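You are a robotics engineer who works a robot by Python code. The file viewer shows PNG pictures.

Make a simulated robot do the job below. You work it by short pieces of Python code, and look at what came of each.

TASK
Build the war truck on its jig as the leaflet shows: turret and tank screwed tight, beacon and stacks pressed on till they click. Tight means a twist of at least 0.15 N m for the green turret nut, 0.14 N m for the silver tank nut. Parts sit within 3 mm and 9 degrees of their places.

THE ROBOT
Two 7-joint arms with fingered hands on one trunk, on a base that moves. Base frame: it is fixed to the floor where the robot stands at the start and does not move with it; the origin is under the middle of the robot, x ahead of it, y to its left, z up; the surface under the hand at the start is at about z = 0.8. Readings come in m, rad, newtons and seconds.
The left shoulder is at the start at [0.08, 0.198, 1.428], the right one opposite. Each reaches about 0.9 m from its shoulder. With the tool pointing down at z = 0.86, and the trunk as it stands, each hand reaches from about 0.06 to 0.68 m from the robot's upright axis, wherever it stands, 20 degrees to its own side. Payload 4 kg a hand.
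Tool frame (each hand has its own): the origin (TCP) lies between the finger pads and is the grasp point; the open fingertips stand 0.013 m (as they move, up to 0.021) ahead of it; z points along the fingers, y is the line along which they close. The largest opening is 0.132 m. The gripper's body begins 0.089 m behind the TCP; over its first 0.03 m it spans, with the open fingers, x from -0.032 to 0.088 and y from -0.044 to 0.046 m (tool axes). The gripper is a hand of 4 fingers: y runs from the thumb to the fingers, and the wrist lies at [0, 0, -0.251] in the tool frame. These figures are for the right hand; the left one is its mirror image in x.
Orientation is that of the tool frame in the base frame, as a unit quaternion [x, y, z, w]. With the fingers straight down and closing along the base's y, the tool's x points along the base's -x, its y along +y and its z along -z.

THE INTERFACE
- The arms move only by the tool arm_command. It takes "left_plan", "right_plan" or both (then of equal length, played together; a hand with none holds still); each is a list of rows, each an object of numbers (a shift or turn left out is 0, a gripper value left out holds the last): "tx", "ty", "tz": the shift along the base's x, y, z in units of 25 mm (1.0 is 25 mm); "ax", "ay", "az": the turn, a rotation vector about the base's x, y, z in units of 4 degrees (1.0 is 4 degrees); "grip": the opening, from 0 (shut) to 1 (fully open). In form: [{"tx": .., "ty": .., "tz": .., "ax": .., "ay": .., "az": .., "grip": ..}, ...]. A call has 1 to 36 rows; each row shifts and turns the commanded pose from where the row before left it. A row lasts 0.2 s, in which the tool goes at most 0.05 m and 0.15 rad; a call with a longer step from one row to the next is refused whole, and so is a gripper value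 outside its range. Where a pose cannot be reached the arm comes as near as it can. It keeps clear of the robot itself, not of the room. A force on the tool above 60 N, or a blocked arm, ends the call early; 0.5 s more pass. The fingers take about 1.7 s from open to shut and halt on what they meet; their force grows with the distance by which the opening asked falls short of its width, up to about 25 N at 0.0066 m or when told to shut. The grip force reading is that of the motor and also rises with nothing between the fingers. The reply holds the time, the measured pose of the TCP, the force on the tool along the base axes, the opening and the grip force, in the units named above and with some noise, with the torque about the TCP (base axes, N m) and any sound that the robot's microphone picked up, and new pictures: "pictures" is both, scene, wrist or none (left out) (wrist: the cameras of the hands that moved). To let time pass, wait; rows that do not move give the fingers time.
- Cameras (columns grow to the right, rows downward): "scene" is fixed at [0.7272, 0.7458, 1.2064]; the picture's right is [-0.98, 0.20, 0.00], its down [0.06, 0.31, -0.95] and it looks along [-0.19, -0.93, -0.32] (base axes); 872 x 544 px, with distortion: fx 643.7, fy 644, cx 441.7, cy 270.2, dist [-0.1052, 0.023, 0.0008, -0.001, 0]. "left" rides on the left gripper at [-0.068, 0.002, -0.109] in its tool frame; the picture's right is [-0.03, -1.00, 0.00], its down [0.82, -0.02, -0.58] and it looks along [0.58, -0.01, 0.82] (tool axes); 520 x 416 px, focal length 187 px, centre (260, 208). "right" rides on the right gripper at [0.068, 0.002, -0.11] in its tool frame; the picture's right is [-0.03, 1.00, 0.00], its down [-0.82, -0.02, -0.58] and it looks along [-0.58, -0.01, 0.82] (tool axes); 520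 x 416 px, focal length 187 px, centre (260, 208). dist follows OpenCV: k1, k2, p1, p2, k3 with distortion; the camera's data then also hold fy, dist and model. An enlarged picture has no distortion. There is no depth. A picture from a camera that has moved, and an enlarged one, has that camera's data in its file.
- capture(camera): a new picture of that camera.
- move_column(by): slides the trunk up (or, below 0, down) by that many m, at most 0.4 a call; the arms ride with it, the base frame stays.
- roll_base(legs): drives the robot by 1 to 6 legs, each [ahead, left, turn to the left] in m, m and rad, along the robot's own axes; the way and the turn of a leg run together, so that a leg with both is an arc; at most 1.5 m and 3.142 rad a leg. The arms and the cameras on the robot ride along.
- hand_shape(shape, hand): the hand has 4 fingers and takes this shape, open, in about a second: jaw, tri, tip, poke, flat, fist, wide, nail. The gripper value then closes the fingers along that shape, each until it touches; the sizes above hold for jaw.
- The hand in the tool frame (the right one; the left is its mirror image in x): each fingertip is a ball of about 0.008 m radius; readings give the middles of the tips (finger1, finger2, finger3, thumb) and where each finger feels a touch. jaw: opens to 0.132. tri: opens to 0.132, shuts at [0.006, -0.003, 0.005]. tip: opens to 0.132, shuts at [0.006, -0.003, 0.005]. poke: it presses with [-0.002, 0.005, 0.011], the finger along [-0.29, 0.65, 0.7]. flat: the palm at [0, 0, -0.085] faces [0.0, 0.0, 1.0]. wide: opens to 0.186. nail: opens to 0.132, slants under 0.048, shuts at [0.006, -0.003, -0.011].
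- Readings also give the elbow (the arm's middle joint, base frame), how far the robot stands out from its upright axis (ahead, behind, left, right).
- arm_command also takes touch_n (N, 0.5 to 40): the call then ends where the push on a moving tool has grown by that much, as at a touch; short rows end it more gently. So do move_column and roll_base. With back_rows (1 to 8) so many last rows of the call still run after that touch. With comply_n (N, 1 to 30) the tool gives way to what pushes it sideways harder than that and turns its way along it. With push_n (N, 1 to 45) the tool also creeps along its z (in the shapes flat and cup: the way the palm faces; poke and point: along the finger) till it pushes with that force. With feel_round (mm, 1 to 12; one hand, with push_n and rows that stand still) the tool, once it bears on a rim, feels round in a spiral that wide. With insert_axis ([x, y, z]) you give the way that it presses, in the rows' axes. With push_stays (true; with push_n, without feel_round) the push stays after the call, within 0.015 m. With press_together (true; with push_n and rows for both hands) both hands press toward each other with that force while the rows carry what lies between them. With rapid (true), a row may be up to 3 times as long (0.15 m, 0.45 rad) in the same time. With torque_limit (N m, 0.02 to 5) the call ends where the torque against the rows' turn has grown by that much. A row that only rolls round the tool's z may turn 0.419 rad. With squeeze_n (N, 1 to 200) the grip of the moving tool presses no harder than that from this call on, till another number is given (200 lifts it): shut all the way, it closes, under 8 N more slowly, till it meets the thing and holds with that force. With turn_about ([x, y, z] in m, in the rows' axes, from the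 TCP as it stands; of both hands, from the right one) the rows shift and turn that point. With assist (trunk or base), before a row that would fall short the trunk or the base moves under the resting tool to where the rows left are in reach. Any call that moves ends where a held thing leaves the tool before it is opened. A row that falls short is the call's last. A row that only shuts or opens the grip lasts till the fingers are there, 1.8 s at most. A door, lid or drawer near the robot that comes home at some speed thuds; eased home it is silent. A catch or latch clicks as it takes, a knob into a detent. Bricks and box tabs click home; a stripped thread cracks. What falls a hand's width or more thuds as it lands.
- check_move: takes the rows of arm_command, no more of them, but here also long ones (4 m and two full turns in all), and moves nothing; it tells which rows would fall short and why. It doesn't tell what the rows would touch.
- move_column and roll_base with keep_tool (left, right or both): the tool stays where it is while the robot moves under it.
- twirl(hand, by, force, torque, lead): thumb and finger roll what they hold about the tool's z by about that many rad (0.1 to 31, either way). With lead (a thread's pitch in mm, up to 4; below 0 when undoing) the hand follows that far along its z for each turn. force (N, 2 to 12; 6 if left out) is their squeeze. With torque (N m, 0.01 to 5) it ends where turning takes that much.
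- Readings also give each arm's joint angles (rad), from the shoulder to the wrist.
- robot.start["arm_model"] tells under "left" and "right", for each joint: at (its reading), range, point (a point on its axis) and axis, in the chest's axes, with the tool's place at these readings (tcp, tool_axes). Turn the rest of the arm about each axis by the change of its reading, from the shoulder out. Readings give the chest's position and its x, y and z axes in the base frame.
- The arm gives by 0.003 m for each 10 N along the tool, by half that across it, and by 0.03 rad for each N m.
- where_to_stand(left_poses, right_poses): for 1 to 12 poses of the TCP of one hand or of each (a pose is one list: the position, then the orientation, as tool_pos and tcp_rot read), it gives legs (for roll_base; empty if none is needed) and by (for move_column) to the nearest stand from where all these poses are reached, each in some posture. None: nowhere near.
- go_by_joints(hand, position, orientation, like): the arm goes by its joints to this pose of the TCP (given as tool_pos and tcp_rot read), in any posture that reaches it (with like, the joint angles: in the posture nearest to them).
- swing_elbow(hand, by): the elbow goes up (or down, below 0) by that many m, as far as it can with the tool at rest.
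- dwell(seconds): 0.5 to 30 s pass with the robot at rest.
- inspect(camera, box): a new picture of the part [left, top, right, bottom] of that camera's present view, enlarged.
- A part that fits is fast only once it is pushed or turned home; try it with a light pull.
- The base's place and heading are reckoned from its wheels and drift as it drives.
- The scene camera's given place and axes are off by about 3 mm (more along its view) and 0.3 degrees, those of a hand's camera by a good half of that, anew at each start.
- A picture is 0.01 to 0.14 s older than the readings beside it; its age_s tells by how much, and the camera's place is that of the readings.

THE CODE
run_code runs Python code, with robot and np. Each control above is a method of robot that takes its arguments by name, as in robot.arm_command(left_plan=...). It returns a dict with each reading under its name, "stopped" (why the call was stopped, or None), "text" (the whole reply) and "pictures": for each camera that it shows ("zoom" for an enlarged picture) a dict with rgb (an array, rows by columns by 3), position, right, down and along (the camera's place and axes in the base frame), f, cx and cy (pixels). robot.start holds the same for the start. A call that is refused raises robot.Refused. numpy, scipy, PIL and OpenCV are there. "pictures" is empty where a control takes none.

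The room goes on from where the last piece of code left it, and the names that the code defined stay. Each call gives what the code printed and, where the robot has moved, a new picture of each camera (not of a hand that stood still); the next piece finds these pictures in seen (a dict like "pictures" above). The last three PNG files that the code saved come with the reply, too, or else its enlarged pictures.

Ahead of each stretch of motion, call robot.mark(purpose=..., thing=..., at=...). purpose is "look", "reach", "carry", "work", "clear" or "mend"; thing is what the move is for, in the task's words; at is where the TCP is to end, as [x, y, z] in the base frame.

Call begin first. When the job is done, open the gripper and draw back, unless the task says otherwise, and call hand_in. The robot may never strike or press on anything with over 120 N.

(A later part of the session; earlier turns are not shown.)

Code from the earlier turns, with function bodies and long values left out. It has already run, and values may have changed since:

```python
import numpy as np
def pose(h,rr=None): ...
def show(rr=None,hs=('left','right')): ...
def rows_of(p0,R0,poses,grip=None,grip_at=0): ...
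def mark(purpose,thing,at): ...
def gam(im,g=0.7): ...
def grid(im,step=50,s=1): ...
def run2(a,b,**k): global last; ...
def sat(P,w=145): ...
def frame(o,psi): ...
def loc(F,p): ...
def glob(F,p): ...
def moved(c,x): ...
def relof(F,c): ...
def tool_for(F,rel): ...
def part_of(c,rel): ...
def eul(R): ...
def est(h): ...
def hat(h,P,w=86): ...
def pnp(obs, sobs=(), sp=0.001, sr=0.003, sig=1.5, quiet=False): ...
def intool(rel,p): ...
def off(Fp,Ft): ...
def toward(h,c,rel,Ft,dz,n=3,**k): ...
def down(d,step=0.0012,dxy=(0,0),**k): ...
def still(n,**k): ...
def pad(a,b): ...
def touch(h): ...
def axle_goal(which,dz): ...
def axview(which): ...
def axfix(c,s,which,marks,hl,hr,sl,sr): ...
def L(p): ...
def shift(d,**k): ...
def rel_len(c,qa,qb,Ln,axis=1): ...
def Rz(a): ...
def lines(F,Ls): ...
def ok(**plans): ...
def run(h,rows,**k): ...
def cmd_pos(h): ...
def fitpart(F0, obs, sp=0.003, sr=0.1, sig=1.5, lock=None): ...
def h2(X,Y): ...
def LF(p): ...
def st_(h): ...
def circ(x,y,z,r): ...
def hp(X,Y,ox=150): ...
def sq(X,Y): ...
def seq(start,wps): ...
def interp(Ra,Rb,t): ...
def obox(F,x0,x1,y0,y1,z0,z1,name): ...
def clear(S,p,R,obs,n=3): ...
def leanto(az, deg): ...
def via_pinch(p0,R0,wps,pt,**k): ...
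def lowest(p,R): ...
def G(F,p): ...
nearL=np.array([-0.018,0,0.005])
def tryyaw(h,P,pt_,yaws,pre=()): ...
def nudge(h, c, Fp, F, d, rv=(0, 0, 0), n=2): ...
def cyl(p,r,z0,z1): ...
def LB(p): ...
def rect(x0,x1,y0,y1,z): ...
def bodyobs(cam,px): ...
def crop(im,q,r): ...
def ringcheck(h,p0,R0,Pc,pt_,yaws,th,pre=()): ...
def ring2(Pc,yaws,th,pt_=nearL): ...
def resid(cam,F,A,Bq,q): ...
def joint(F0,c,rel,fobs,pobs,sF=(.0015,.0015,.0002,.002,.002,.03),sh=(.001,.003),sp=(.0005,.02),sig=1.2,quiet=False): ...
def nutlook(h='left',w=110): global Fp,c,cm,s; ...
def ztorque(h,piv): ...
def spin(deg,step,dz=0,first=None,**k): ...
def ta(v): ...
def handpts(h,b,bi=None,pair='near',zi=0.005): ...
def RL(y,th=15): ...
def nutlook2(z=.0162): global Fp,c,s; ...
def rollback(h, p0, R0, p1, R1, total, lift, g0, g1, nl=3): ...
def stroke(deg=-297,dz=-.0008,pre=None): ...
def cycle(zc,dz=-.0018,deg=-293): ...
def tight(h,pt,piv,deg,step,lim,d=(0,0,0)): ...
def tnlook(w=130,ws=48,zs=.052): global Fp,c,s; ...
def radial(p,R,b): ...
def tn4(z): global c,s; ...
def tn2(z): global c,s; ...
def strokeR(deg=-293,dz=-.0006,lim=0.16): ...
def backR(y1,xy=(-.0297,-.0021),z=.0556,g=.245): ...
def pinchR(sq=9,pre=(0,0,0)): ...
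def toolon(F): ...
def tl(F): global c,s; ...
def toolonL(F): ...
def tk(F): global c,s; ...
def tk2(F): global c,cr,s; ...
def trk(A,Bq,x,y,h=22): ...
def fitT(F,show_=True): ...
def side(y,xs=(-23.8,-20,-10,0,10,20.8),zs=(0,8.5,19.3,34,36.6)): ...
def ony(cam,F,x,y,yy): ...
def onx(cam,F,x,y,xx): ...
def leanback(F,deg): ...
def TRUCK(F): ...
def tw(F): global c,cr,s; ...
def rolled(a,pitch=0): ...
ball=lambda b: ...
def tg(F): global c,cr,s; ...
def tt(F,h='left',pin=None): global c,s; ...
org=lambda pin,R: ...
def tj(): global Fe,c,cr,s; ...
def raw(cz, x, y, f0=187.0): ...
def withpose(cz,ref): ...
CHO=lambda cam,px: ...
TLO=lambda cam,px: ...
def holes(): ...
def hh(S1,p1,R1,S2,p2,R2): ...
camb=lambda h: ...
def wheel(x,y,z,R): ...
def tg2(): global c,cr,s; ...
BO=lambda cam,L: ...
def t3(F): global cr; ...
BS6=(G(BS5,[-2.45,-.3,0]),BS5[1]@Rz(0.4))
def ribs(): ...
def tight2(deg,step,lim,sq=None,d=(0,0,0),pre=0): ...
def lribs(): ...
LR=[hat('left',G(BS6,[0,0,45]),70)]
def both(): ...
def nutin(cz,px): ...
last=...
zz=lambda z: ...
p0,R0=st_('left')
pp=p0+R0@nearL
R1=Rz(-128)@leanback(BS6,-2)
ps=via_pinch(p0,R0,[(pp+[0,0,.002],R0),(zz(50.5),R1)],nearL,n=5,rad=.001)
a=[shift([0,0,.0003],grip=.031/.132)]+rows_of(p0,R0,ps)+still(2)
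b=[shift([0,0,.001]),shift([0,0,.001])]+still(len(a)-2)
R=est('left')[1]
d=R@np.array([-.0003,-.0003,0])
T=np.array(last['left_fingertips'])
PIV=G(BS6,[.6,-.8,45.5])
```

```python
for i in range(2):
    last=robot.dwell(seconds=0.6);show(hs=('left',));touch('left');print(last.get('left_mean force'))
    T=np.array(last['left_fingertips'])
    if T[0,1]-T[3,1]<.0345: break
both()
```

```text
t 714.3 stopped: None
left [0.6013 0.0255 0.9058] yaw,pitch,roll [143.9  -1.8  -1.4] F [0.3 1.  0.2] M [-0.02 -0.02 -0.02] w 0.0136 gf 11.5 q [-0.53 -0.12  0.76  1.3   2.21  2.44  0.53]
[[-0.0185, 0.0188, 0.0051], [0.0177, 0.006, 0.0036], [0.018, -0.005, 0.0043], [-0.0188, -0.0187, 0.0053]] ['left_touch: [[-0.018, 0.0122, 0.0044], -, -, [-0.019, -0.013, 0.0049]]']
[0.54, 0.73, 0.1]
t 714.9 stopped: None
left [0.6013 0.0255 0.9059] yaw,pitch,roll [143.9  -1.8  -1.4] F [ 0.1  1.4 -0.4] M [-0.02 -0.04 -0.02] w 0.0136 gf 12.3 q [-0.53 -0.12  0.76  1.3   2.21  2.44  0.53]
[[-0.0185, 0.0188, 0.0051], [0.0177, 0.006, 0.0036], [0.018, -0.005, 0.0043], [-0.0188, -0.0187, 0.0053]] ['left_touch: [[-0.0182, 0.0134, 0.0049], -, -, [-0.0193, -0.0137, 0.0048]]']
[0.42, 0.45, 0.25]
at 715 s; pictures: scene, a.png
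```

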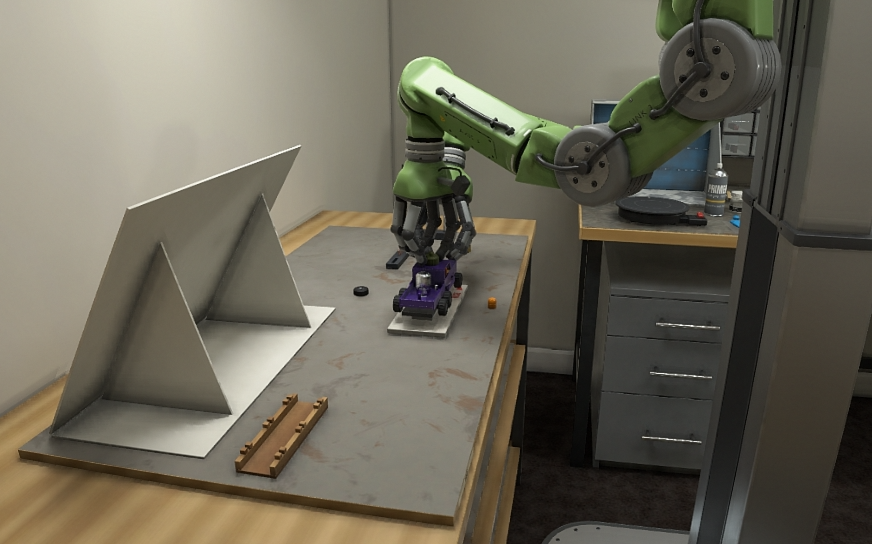

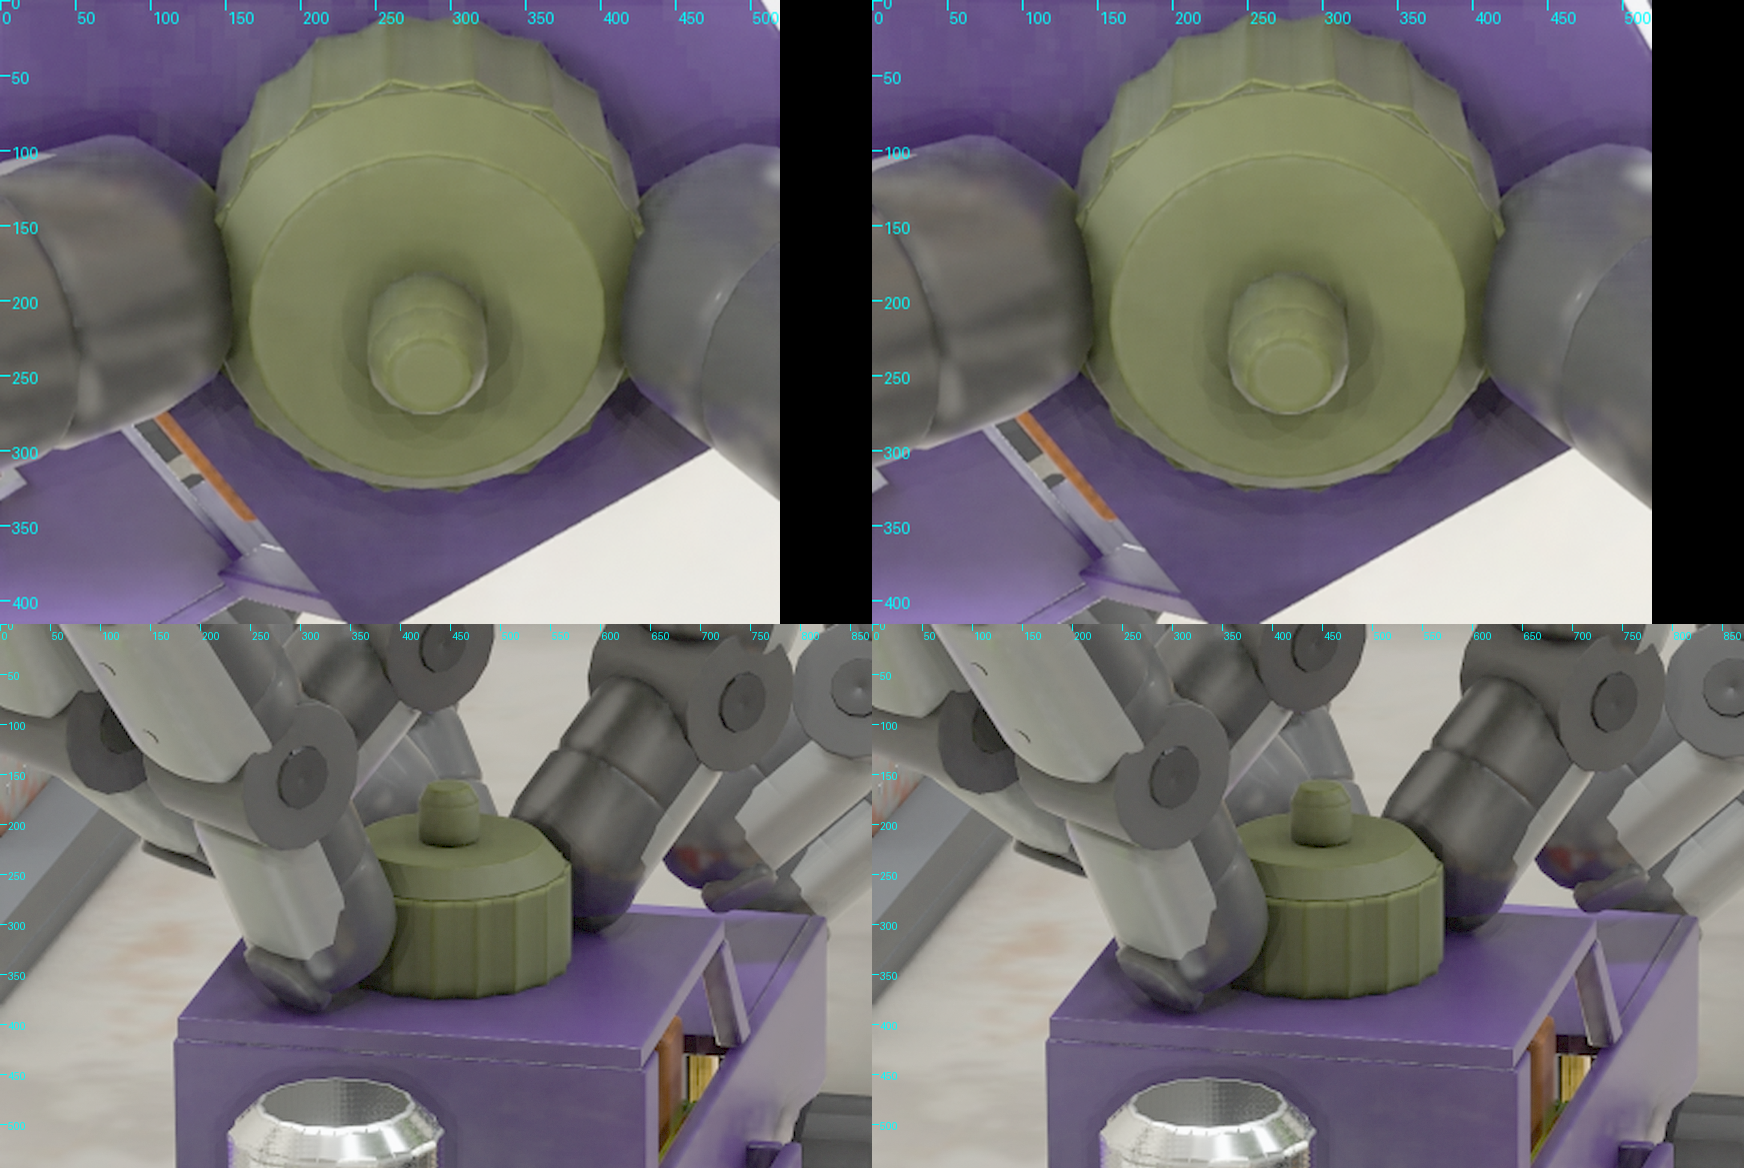

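```python
PT=np.array([-.0184,0,.005])
def tq(n=1):
    global last
    a=[ztorque('left',PIV)]
    for i in range(n): last=robot.dwell(seconds=0.5);a.append(ztorque('left',PIV))
    print('torque at rest',np.round(a,3),'mean F',last.get('left_mean force'));return np.mean(a)
for i in range(3):
    tight2(-10,2.5,0.1);T=np.array(last['left_fingertips'])
    if last['stopped'] or T[0,1]-T[3,1]<.0345 or ztorque('left',PIV)>.06 or abs(last['left_wrist_force'][2])>3: break
both()
```

```text
t 716.5 stopped: None
left [0.5997 0.0237 0.9044] yaw,pitch,roll [134.3  -1.2  -1.5] F [ 0.1 -1.3  0.6] M [0.   0.   0.03] w 0.0133 gf 11.9 q [-0.53 -0.13  0.78  1.28  2.22  2.43  0.38]
["left joints allow a turn about the tool's z of: [3.665, -2.793]"]
[[-0.0183, 0.0155, 0.0039], [0.0178, 0.0049, 0.0039], [0.0188, -0.0032, 0.0033], [-0.0192, -0.0157, 0.0041]] ['left_touch: [[-0.0173, 0.0131, 0.0049], -, -, [-0.0189, -0.012, 0.0035]]']
torque 0.016 right F [-0.5 -0.3  0.2]
at 716 s; pictures: scene, left, a.png
```

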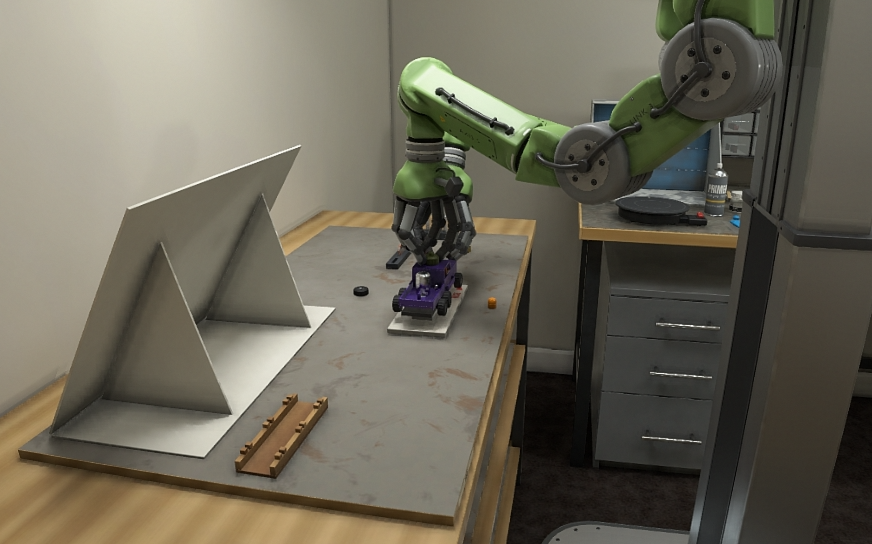

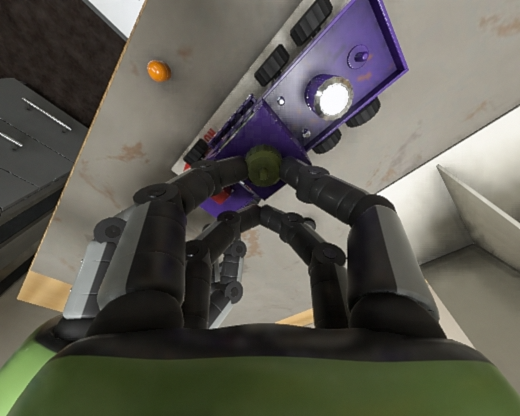

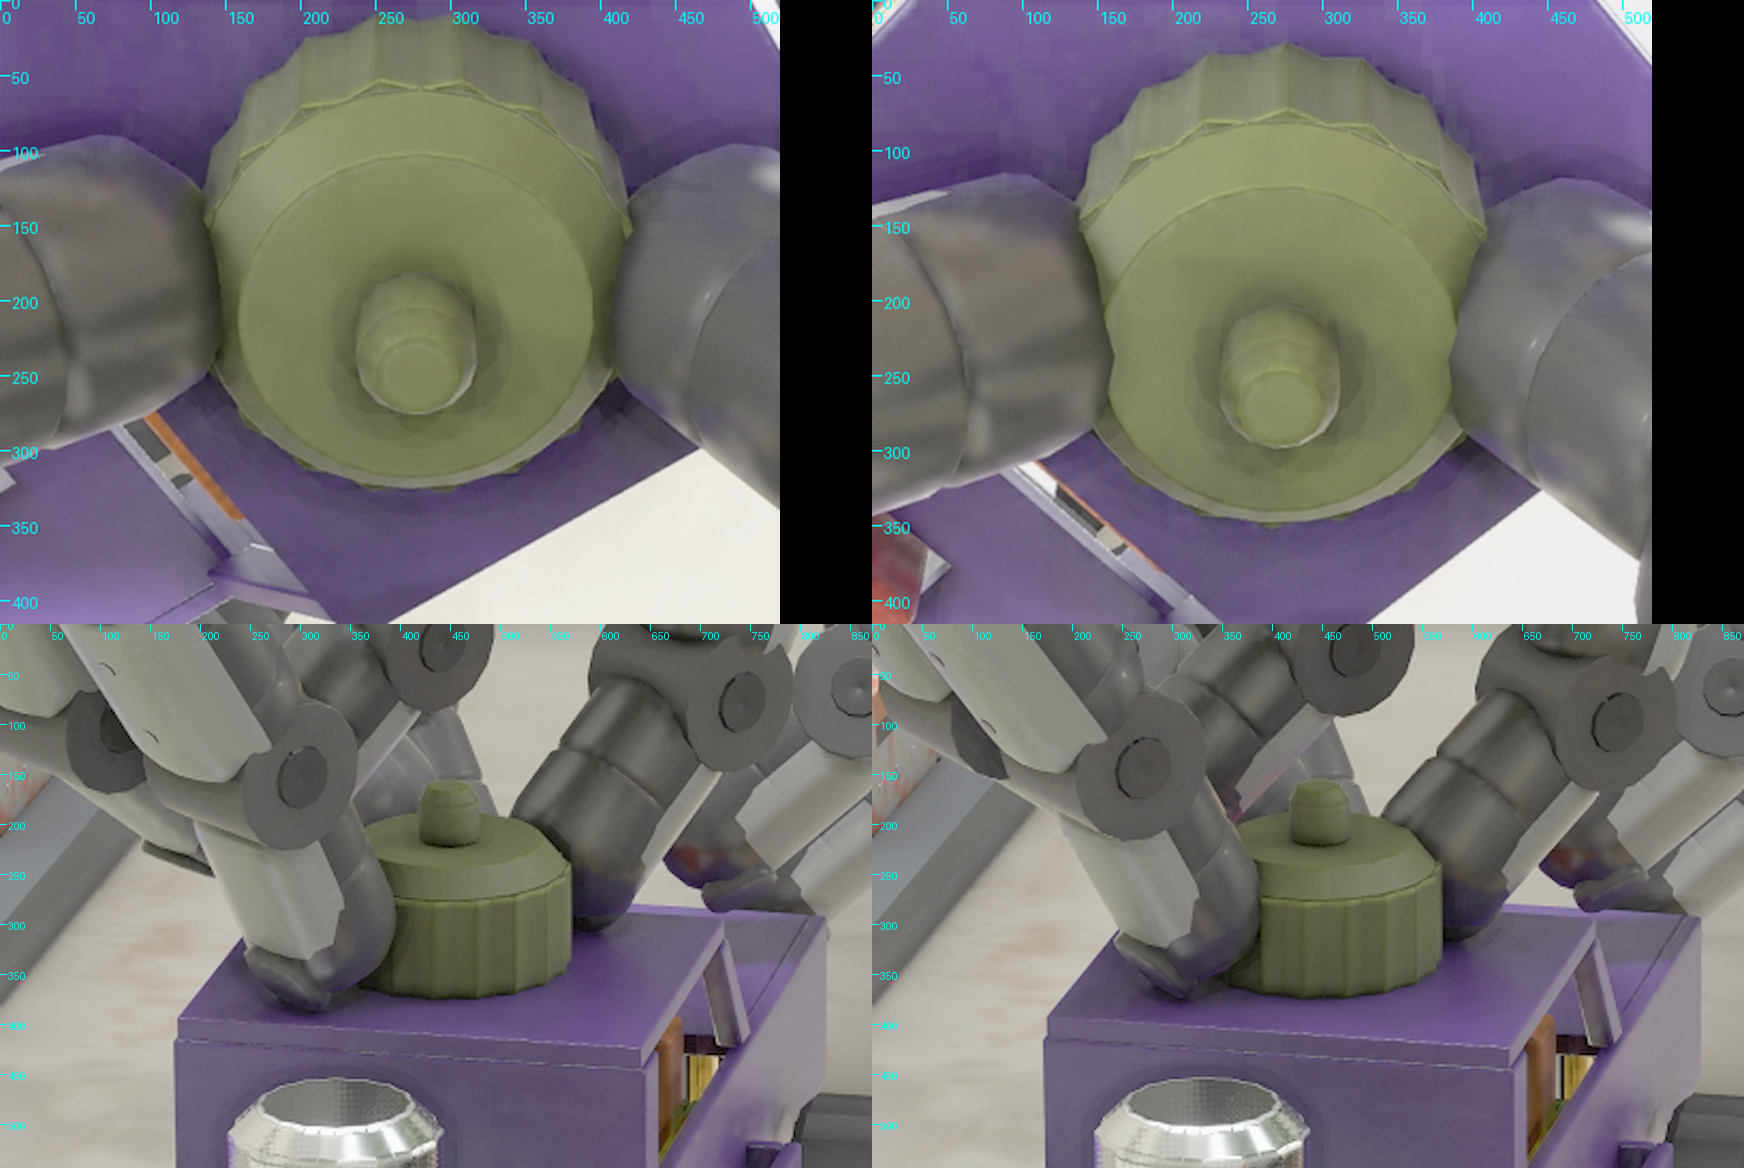

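```python
print([(a*1000).round(1) for a in nutin(LR[-1],(271,270))])
tight2(-10,2.5,0.19);tq(1);both()
```

```text
[array([-18.7,  -0.2,   5. ]), array([ 0.6, -1. , 44.5])]
t 717.5 stopped: None
left [0.5968 0.0216 0.9052] yaw,pitch,roll [124.5  -1.1  -1.5] F [ 0.1 -0.4  0.3] M [-0.01 -0.02  0.15] w 0.0133 gf 12.2 q [-0.54 -0.15  0.81  1.26  2.23  2.42  0.22]
["left joints allow a turn about the tool's z of: [3.491, -2.967]"]
[[-0.0183, 0.0155, 0.0039], [0.0178, 0.0049, 0.0039], [0.0188, -0.0032, 0.0033], [-0.0192, -0.0157, 0.0041]] ['left_touch: [[-0.0192, 0.0129, 0.0038], -, -, [-0.0179, -0.0132, 0.0043]]']
torque 0.147 right F [-0.7  0.4  0.1]
torque at rest [0.147 0.163] mean F [-0.17, -0.93, -0.31]
at 718 s; pictures: scene, left, a.png
```

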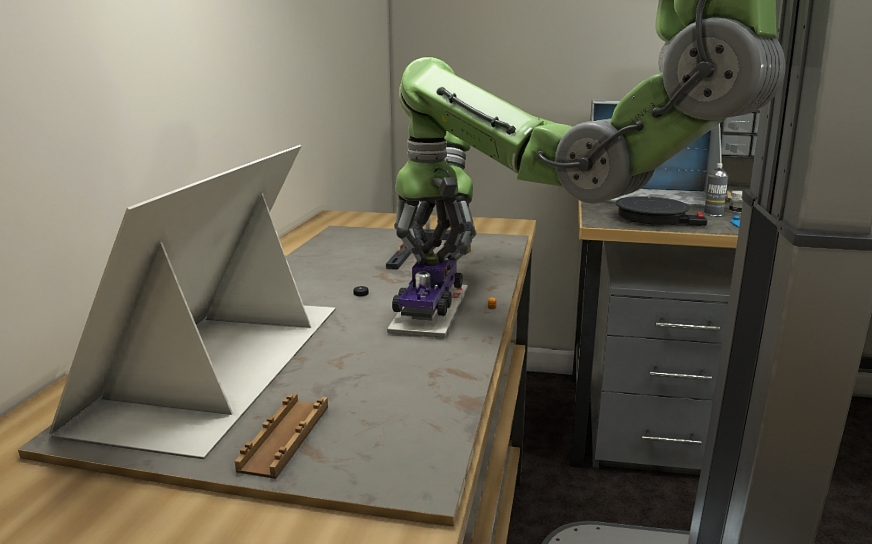

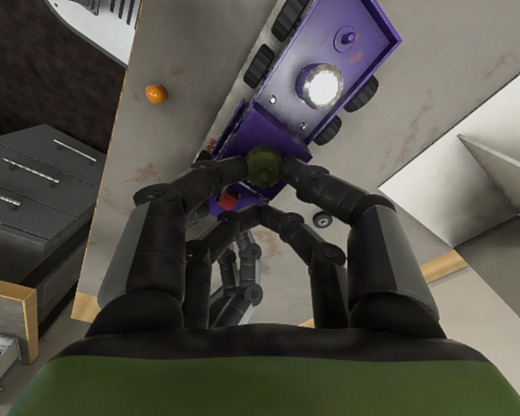

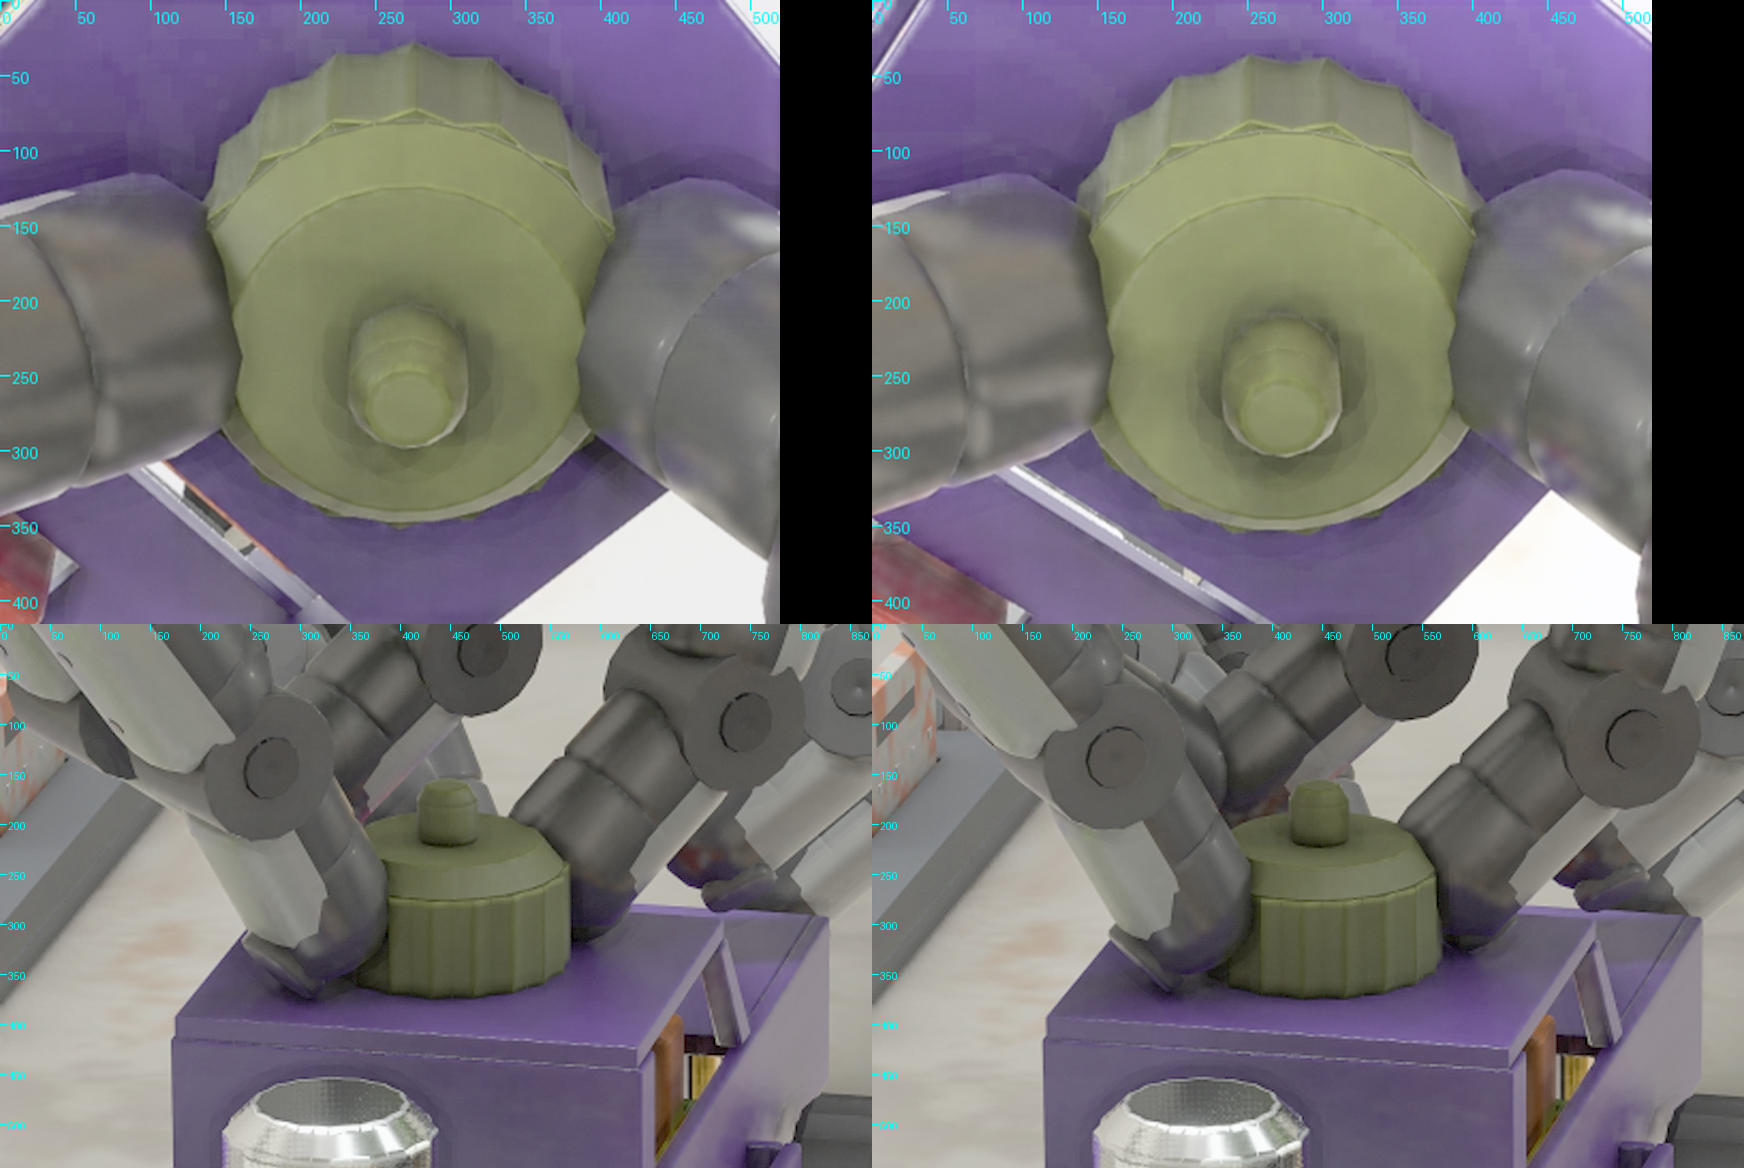

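```python
import inspect
both();touch('left');print(pose('left')[0],cmd_pos('left'),PIV,PT)
```

```text
[[-0.0183, 0.0155, 0.0039], [0.0178, 0.0049, 0.0039], [0.0188, -0.0032, 0.0033], [-0.0192, -0.0157, 0.0041]] ['left_touch: [[-0.0188, 0.0128, 0.0036], -, -, [-0.0183, -0.0124, 0.004]]']
[0.5968 0.0217 0.9052] [0.5969 0.0222 0.9051] [0.5876 0.0369 0.8996] [-0.0184  0.      0.005 ]
at 718 s; pictures: scene, a.png
```

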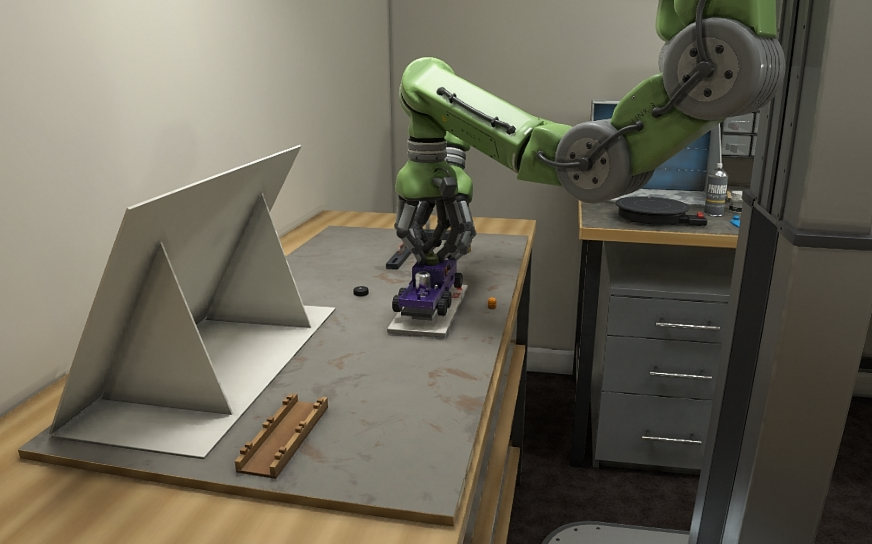

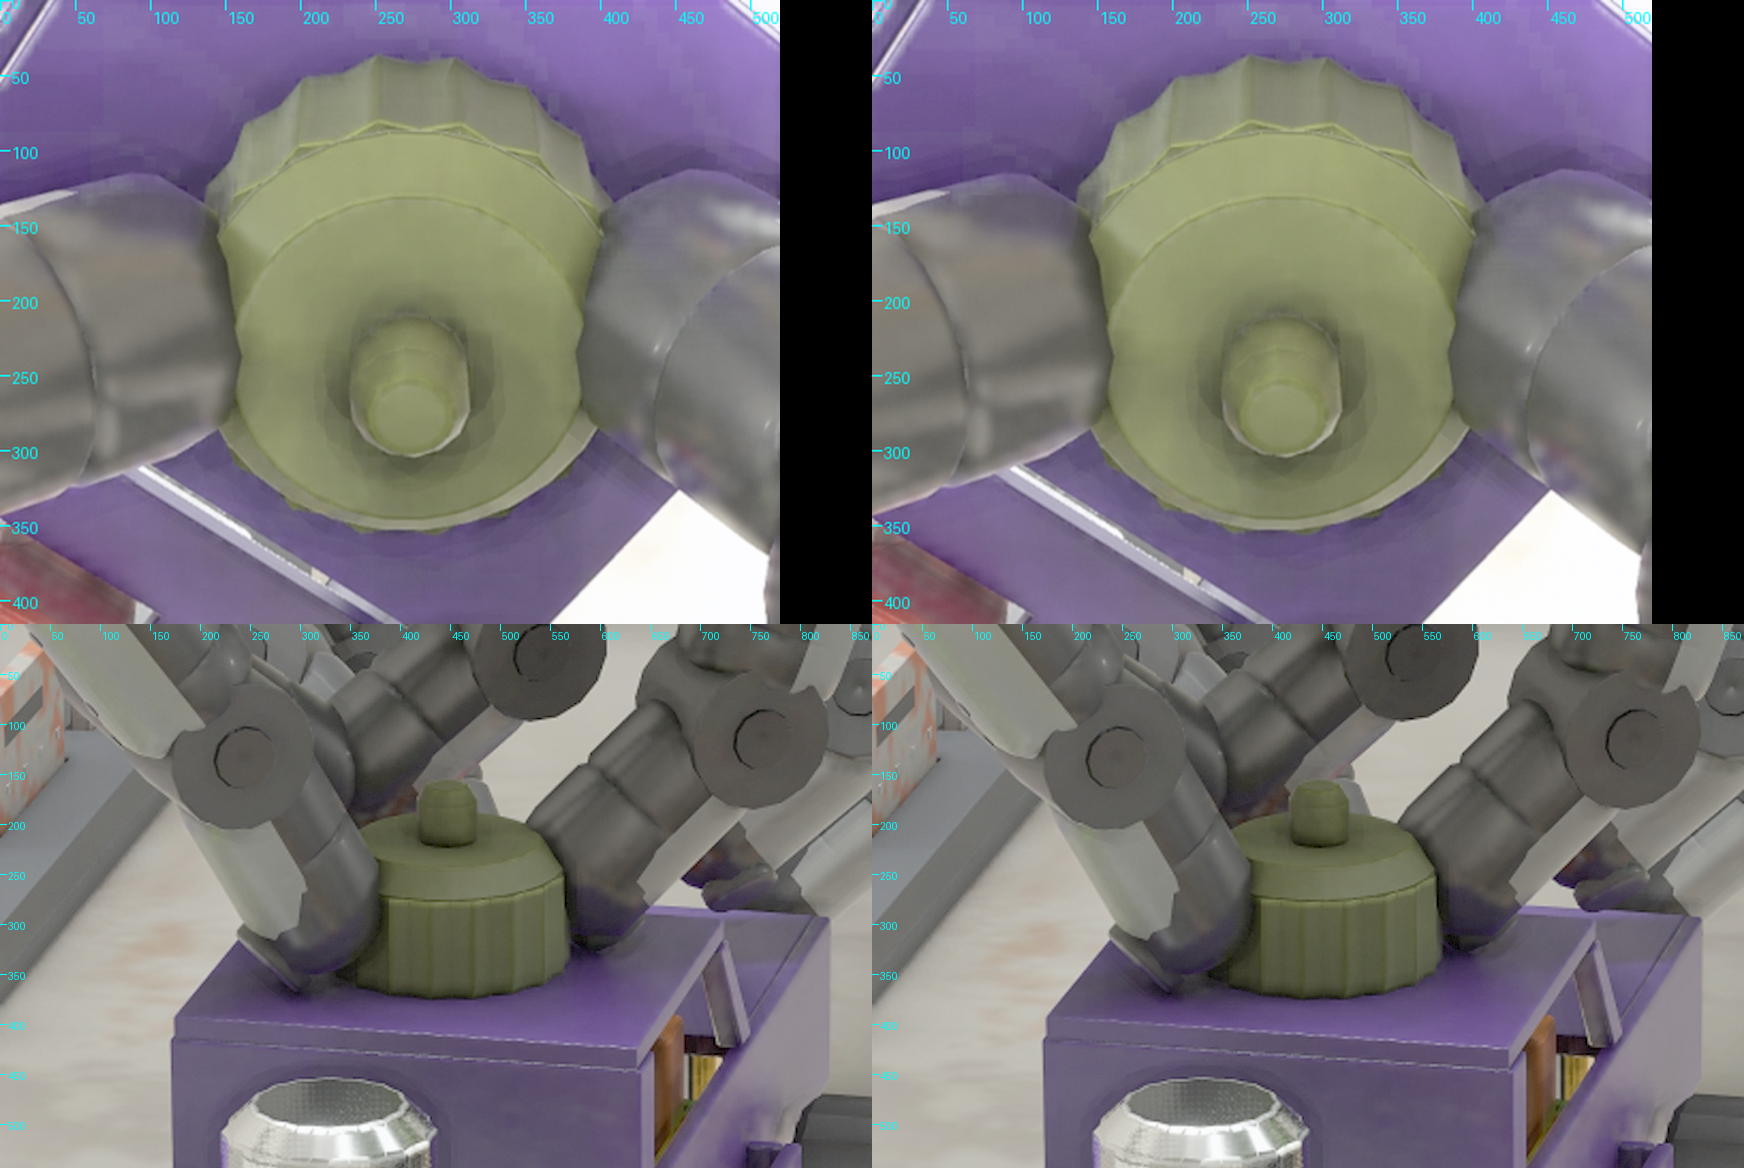

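```python
mark('work','turret nut',pose('left')[0])
tight2(-5,1.67,0.07);tq(1);both()
```

```text
t 719.3 stopped: None
left [0.5968 0.0219 0.9047] yaw,pitch,roll [119.4  -0.9  -1.6] F [-1.   1.2  1. ] M [-0.02  0.03  0.01] w 0.0098 gf 9.4 q [-0.54 -0.15  0.82  1.24  2.24  2.42  0.13]
["left joints allow a turn about the tool's z of: [3.316, -2.967]"]
[[-0.0177, 0.0152, 0.0039], [0.0178, 0.0049, 0.0039], [0.0178, -0.0027, 0.0046], [-0.0183, -0.0151, 0.0051]] ['left_touch: [[-0.0172, 0.0125, 0.0046], -, -, [-0.0188, -0.013, 0.0062]]']
torque 0.006 right F [-0.5 -0.5  0.3]
torque at rest [0.006 0.04 ] mean F [-0.59, 3.01, 2.47]
at 720 s; pictures: scene, left, a.png
```

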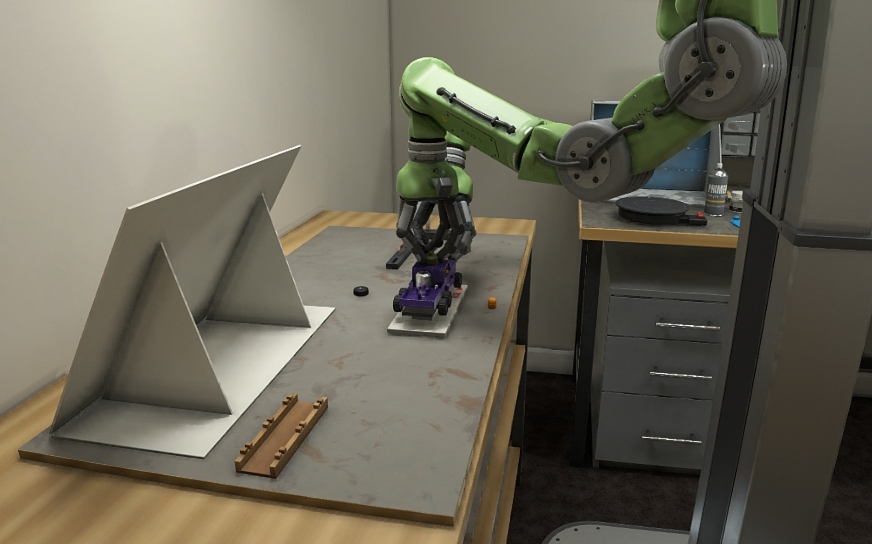

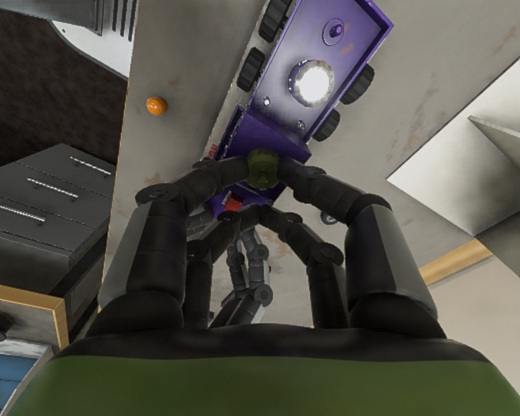

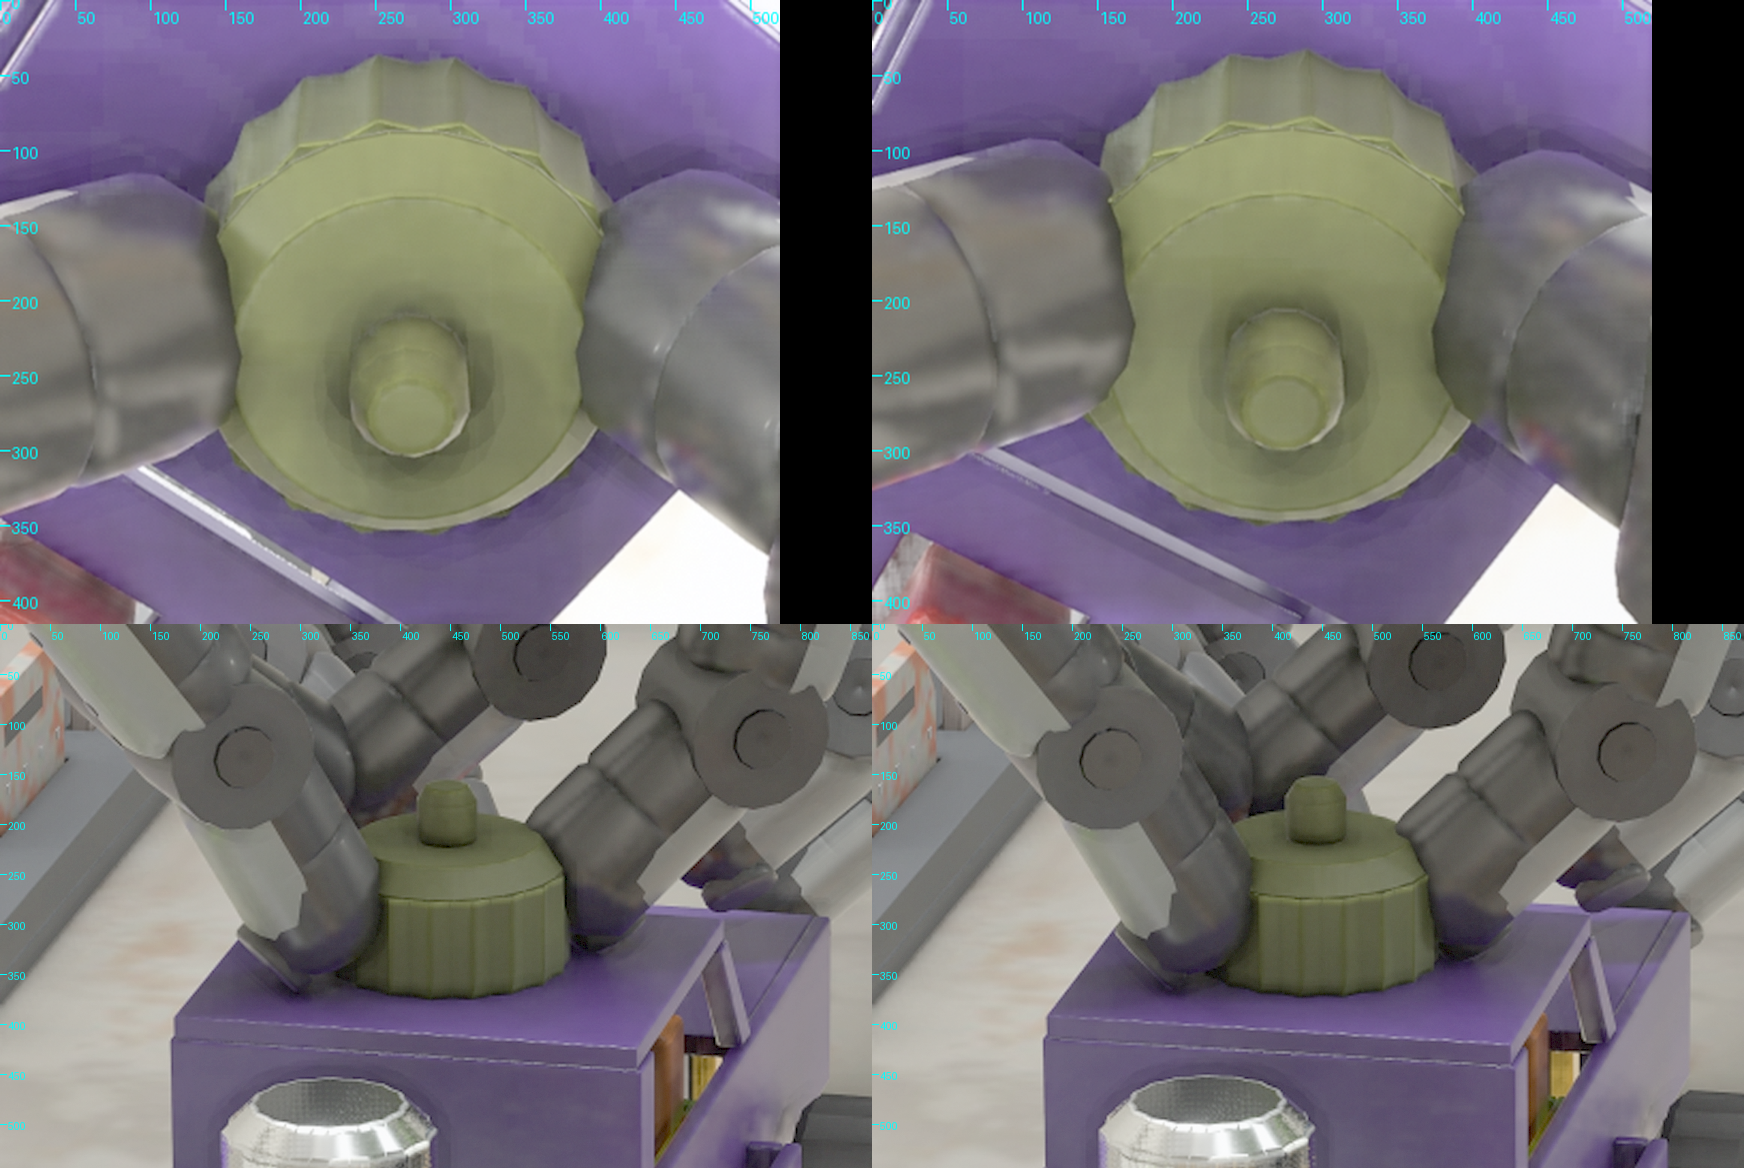

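```python
t3(BS6);touch('left');print(cmd_pos('left'),est('left')[0])
s2=sat(G(BS6,[0,0,40]),26);grid(gam(s2['rgb'],.45),s=2).save('b.png')
```

```text
pinch in body [-0.7 -0.7 44.9] cmd [ 0.3 -1.8 45. ]
[[-0.0177, 0.0152, 0.0039], [0.0181, 0.0045, 0.0052], [0.0185, -0.0021, 0.0036], [-0.0187, -0.014, 0.0042]] ['left_touch: [[-0.0178, 0.0131, 0.0054], -, -, [-0.0193, -0.0128, 0.0061]]']
[0.5954 0.0217 0.9047] [0.5964 0.0226 0.9046]
at 720 s; pictures: scene, a.png, c.png, b.png
```

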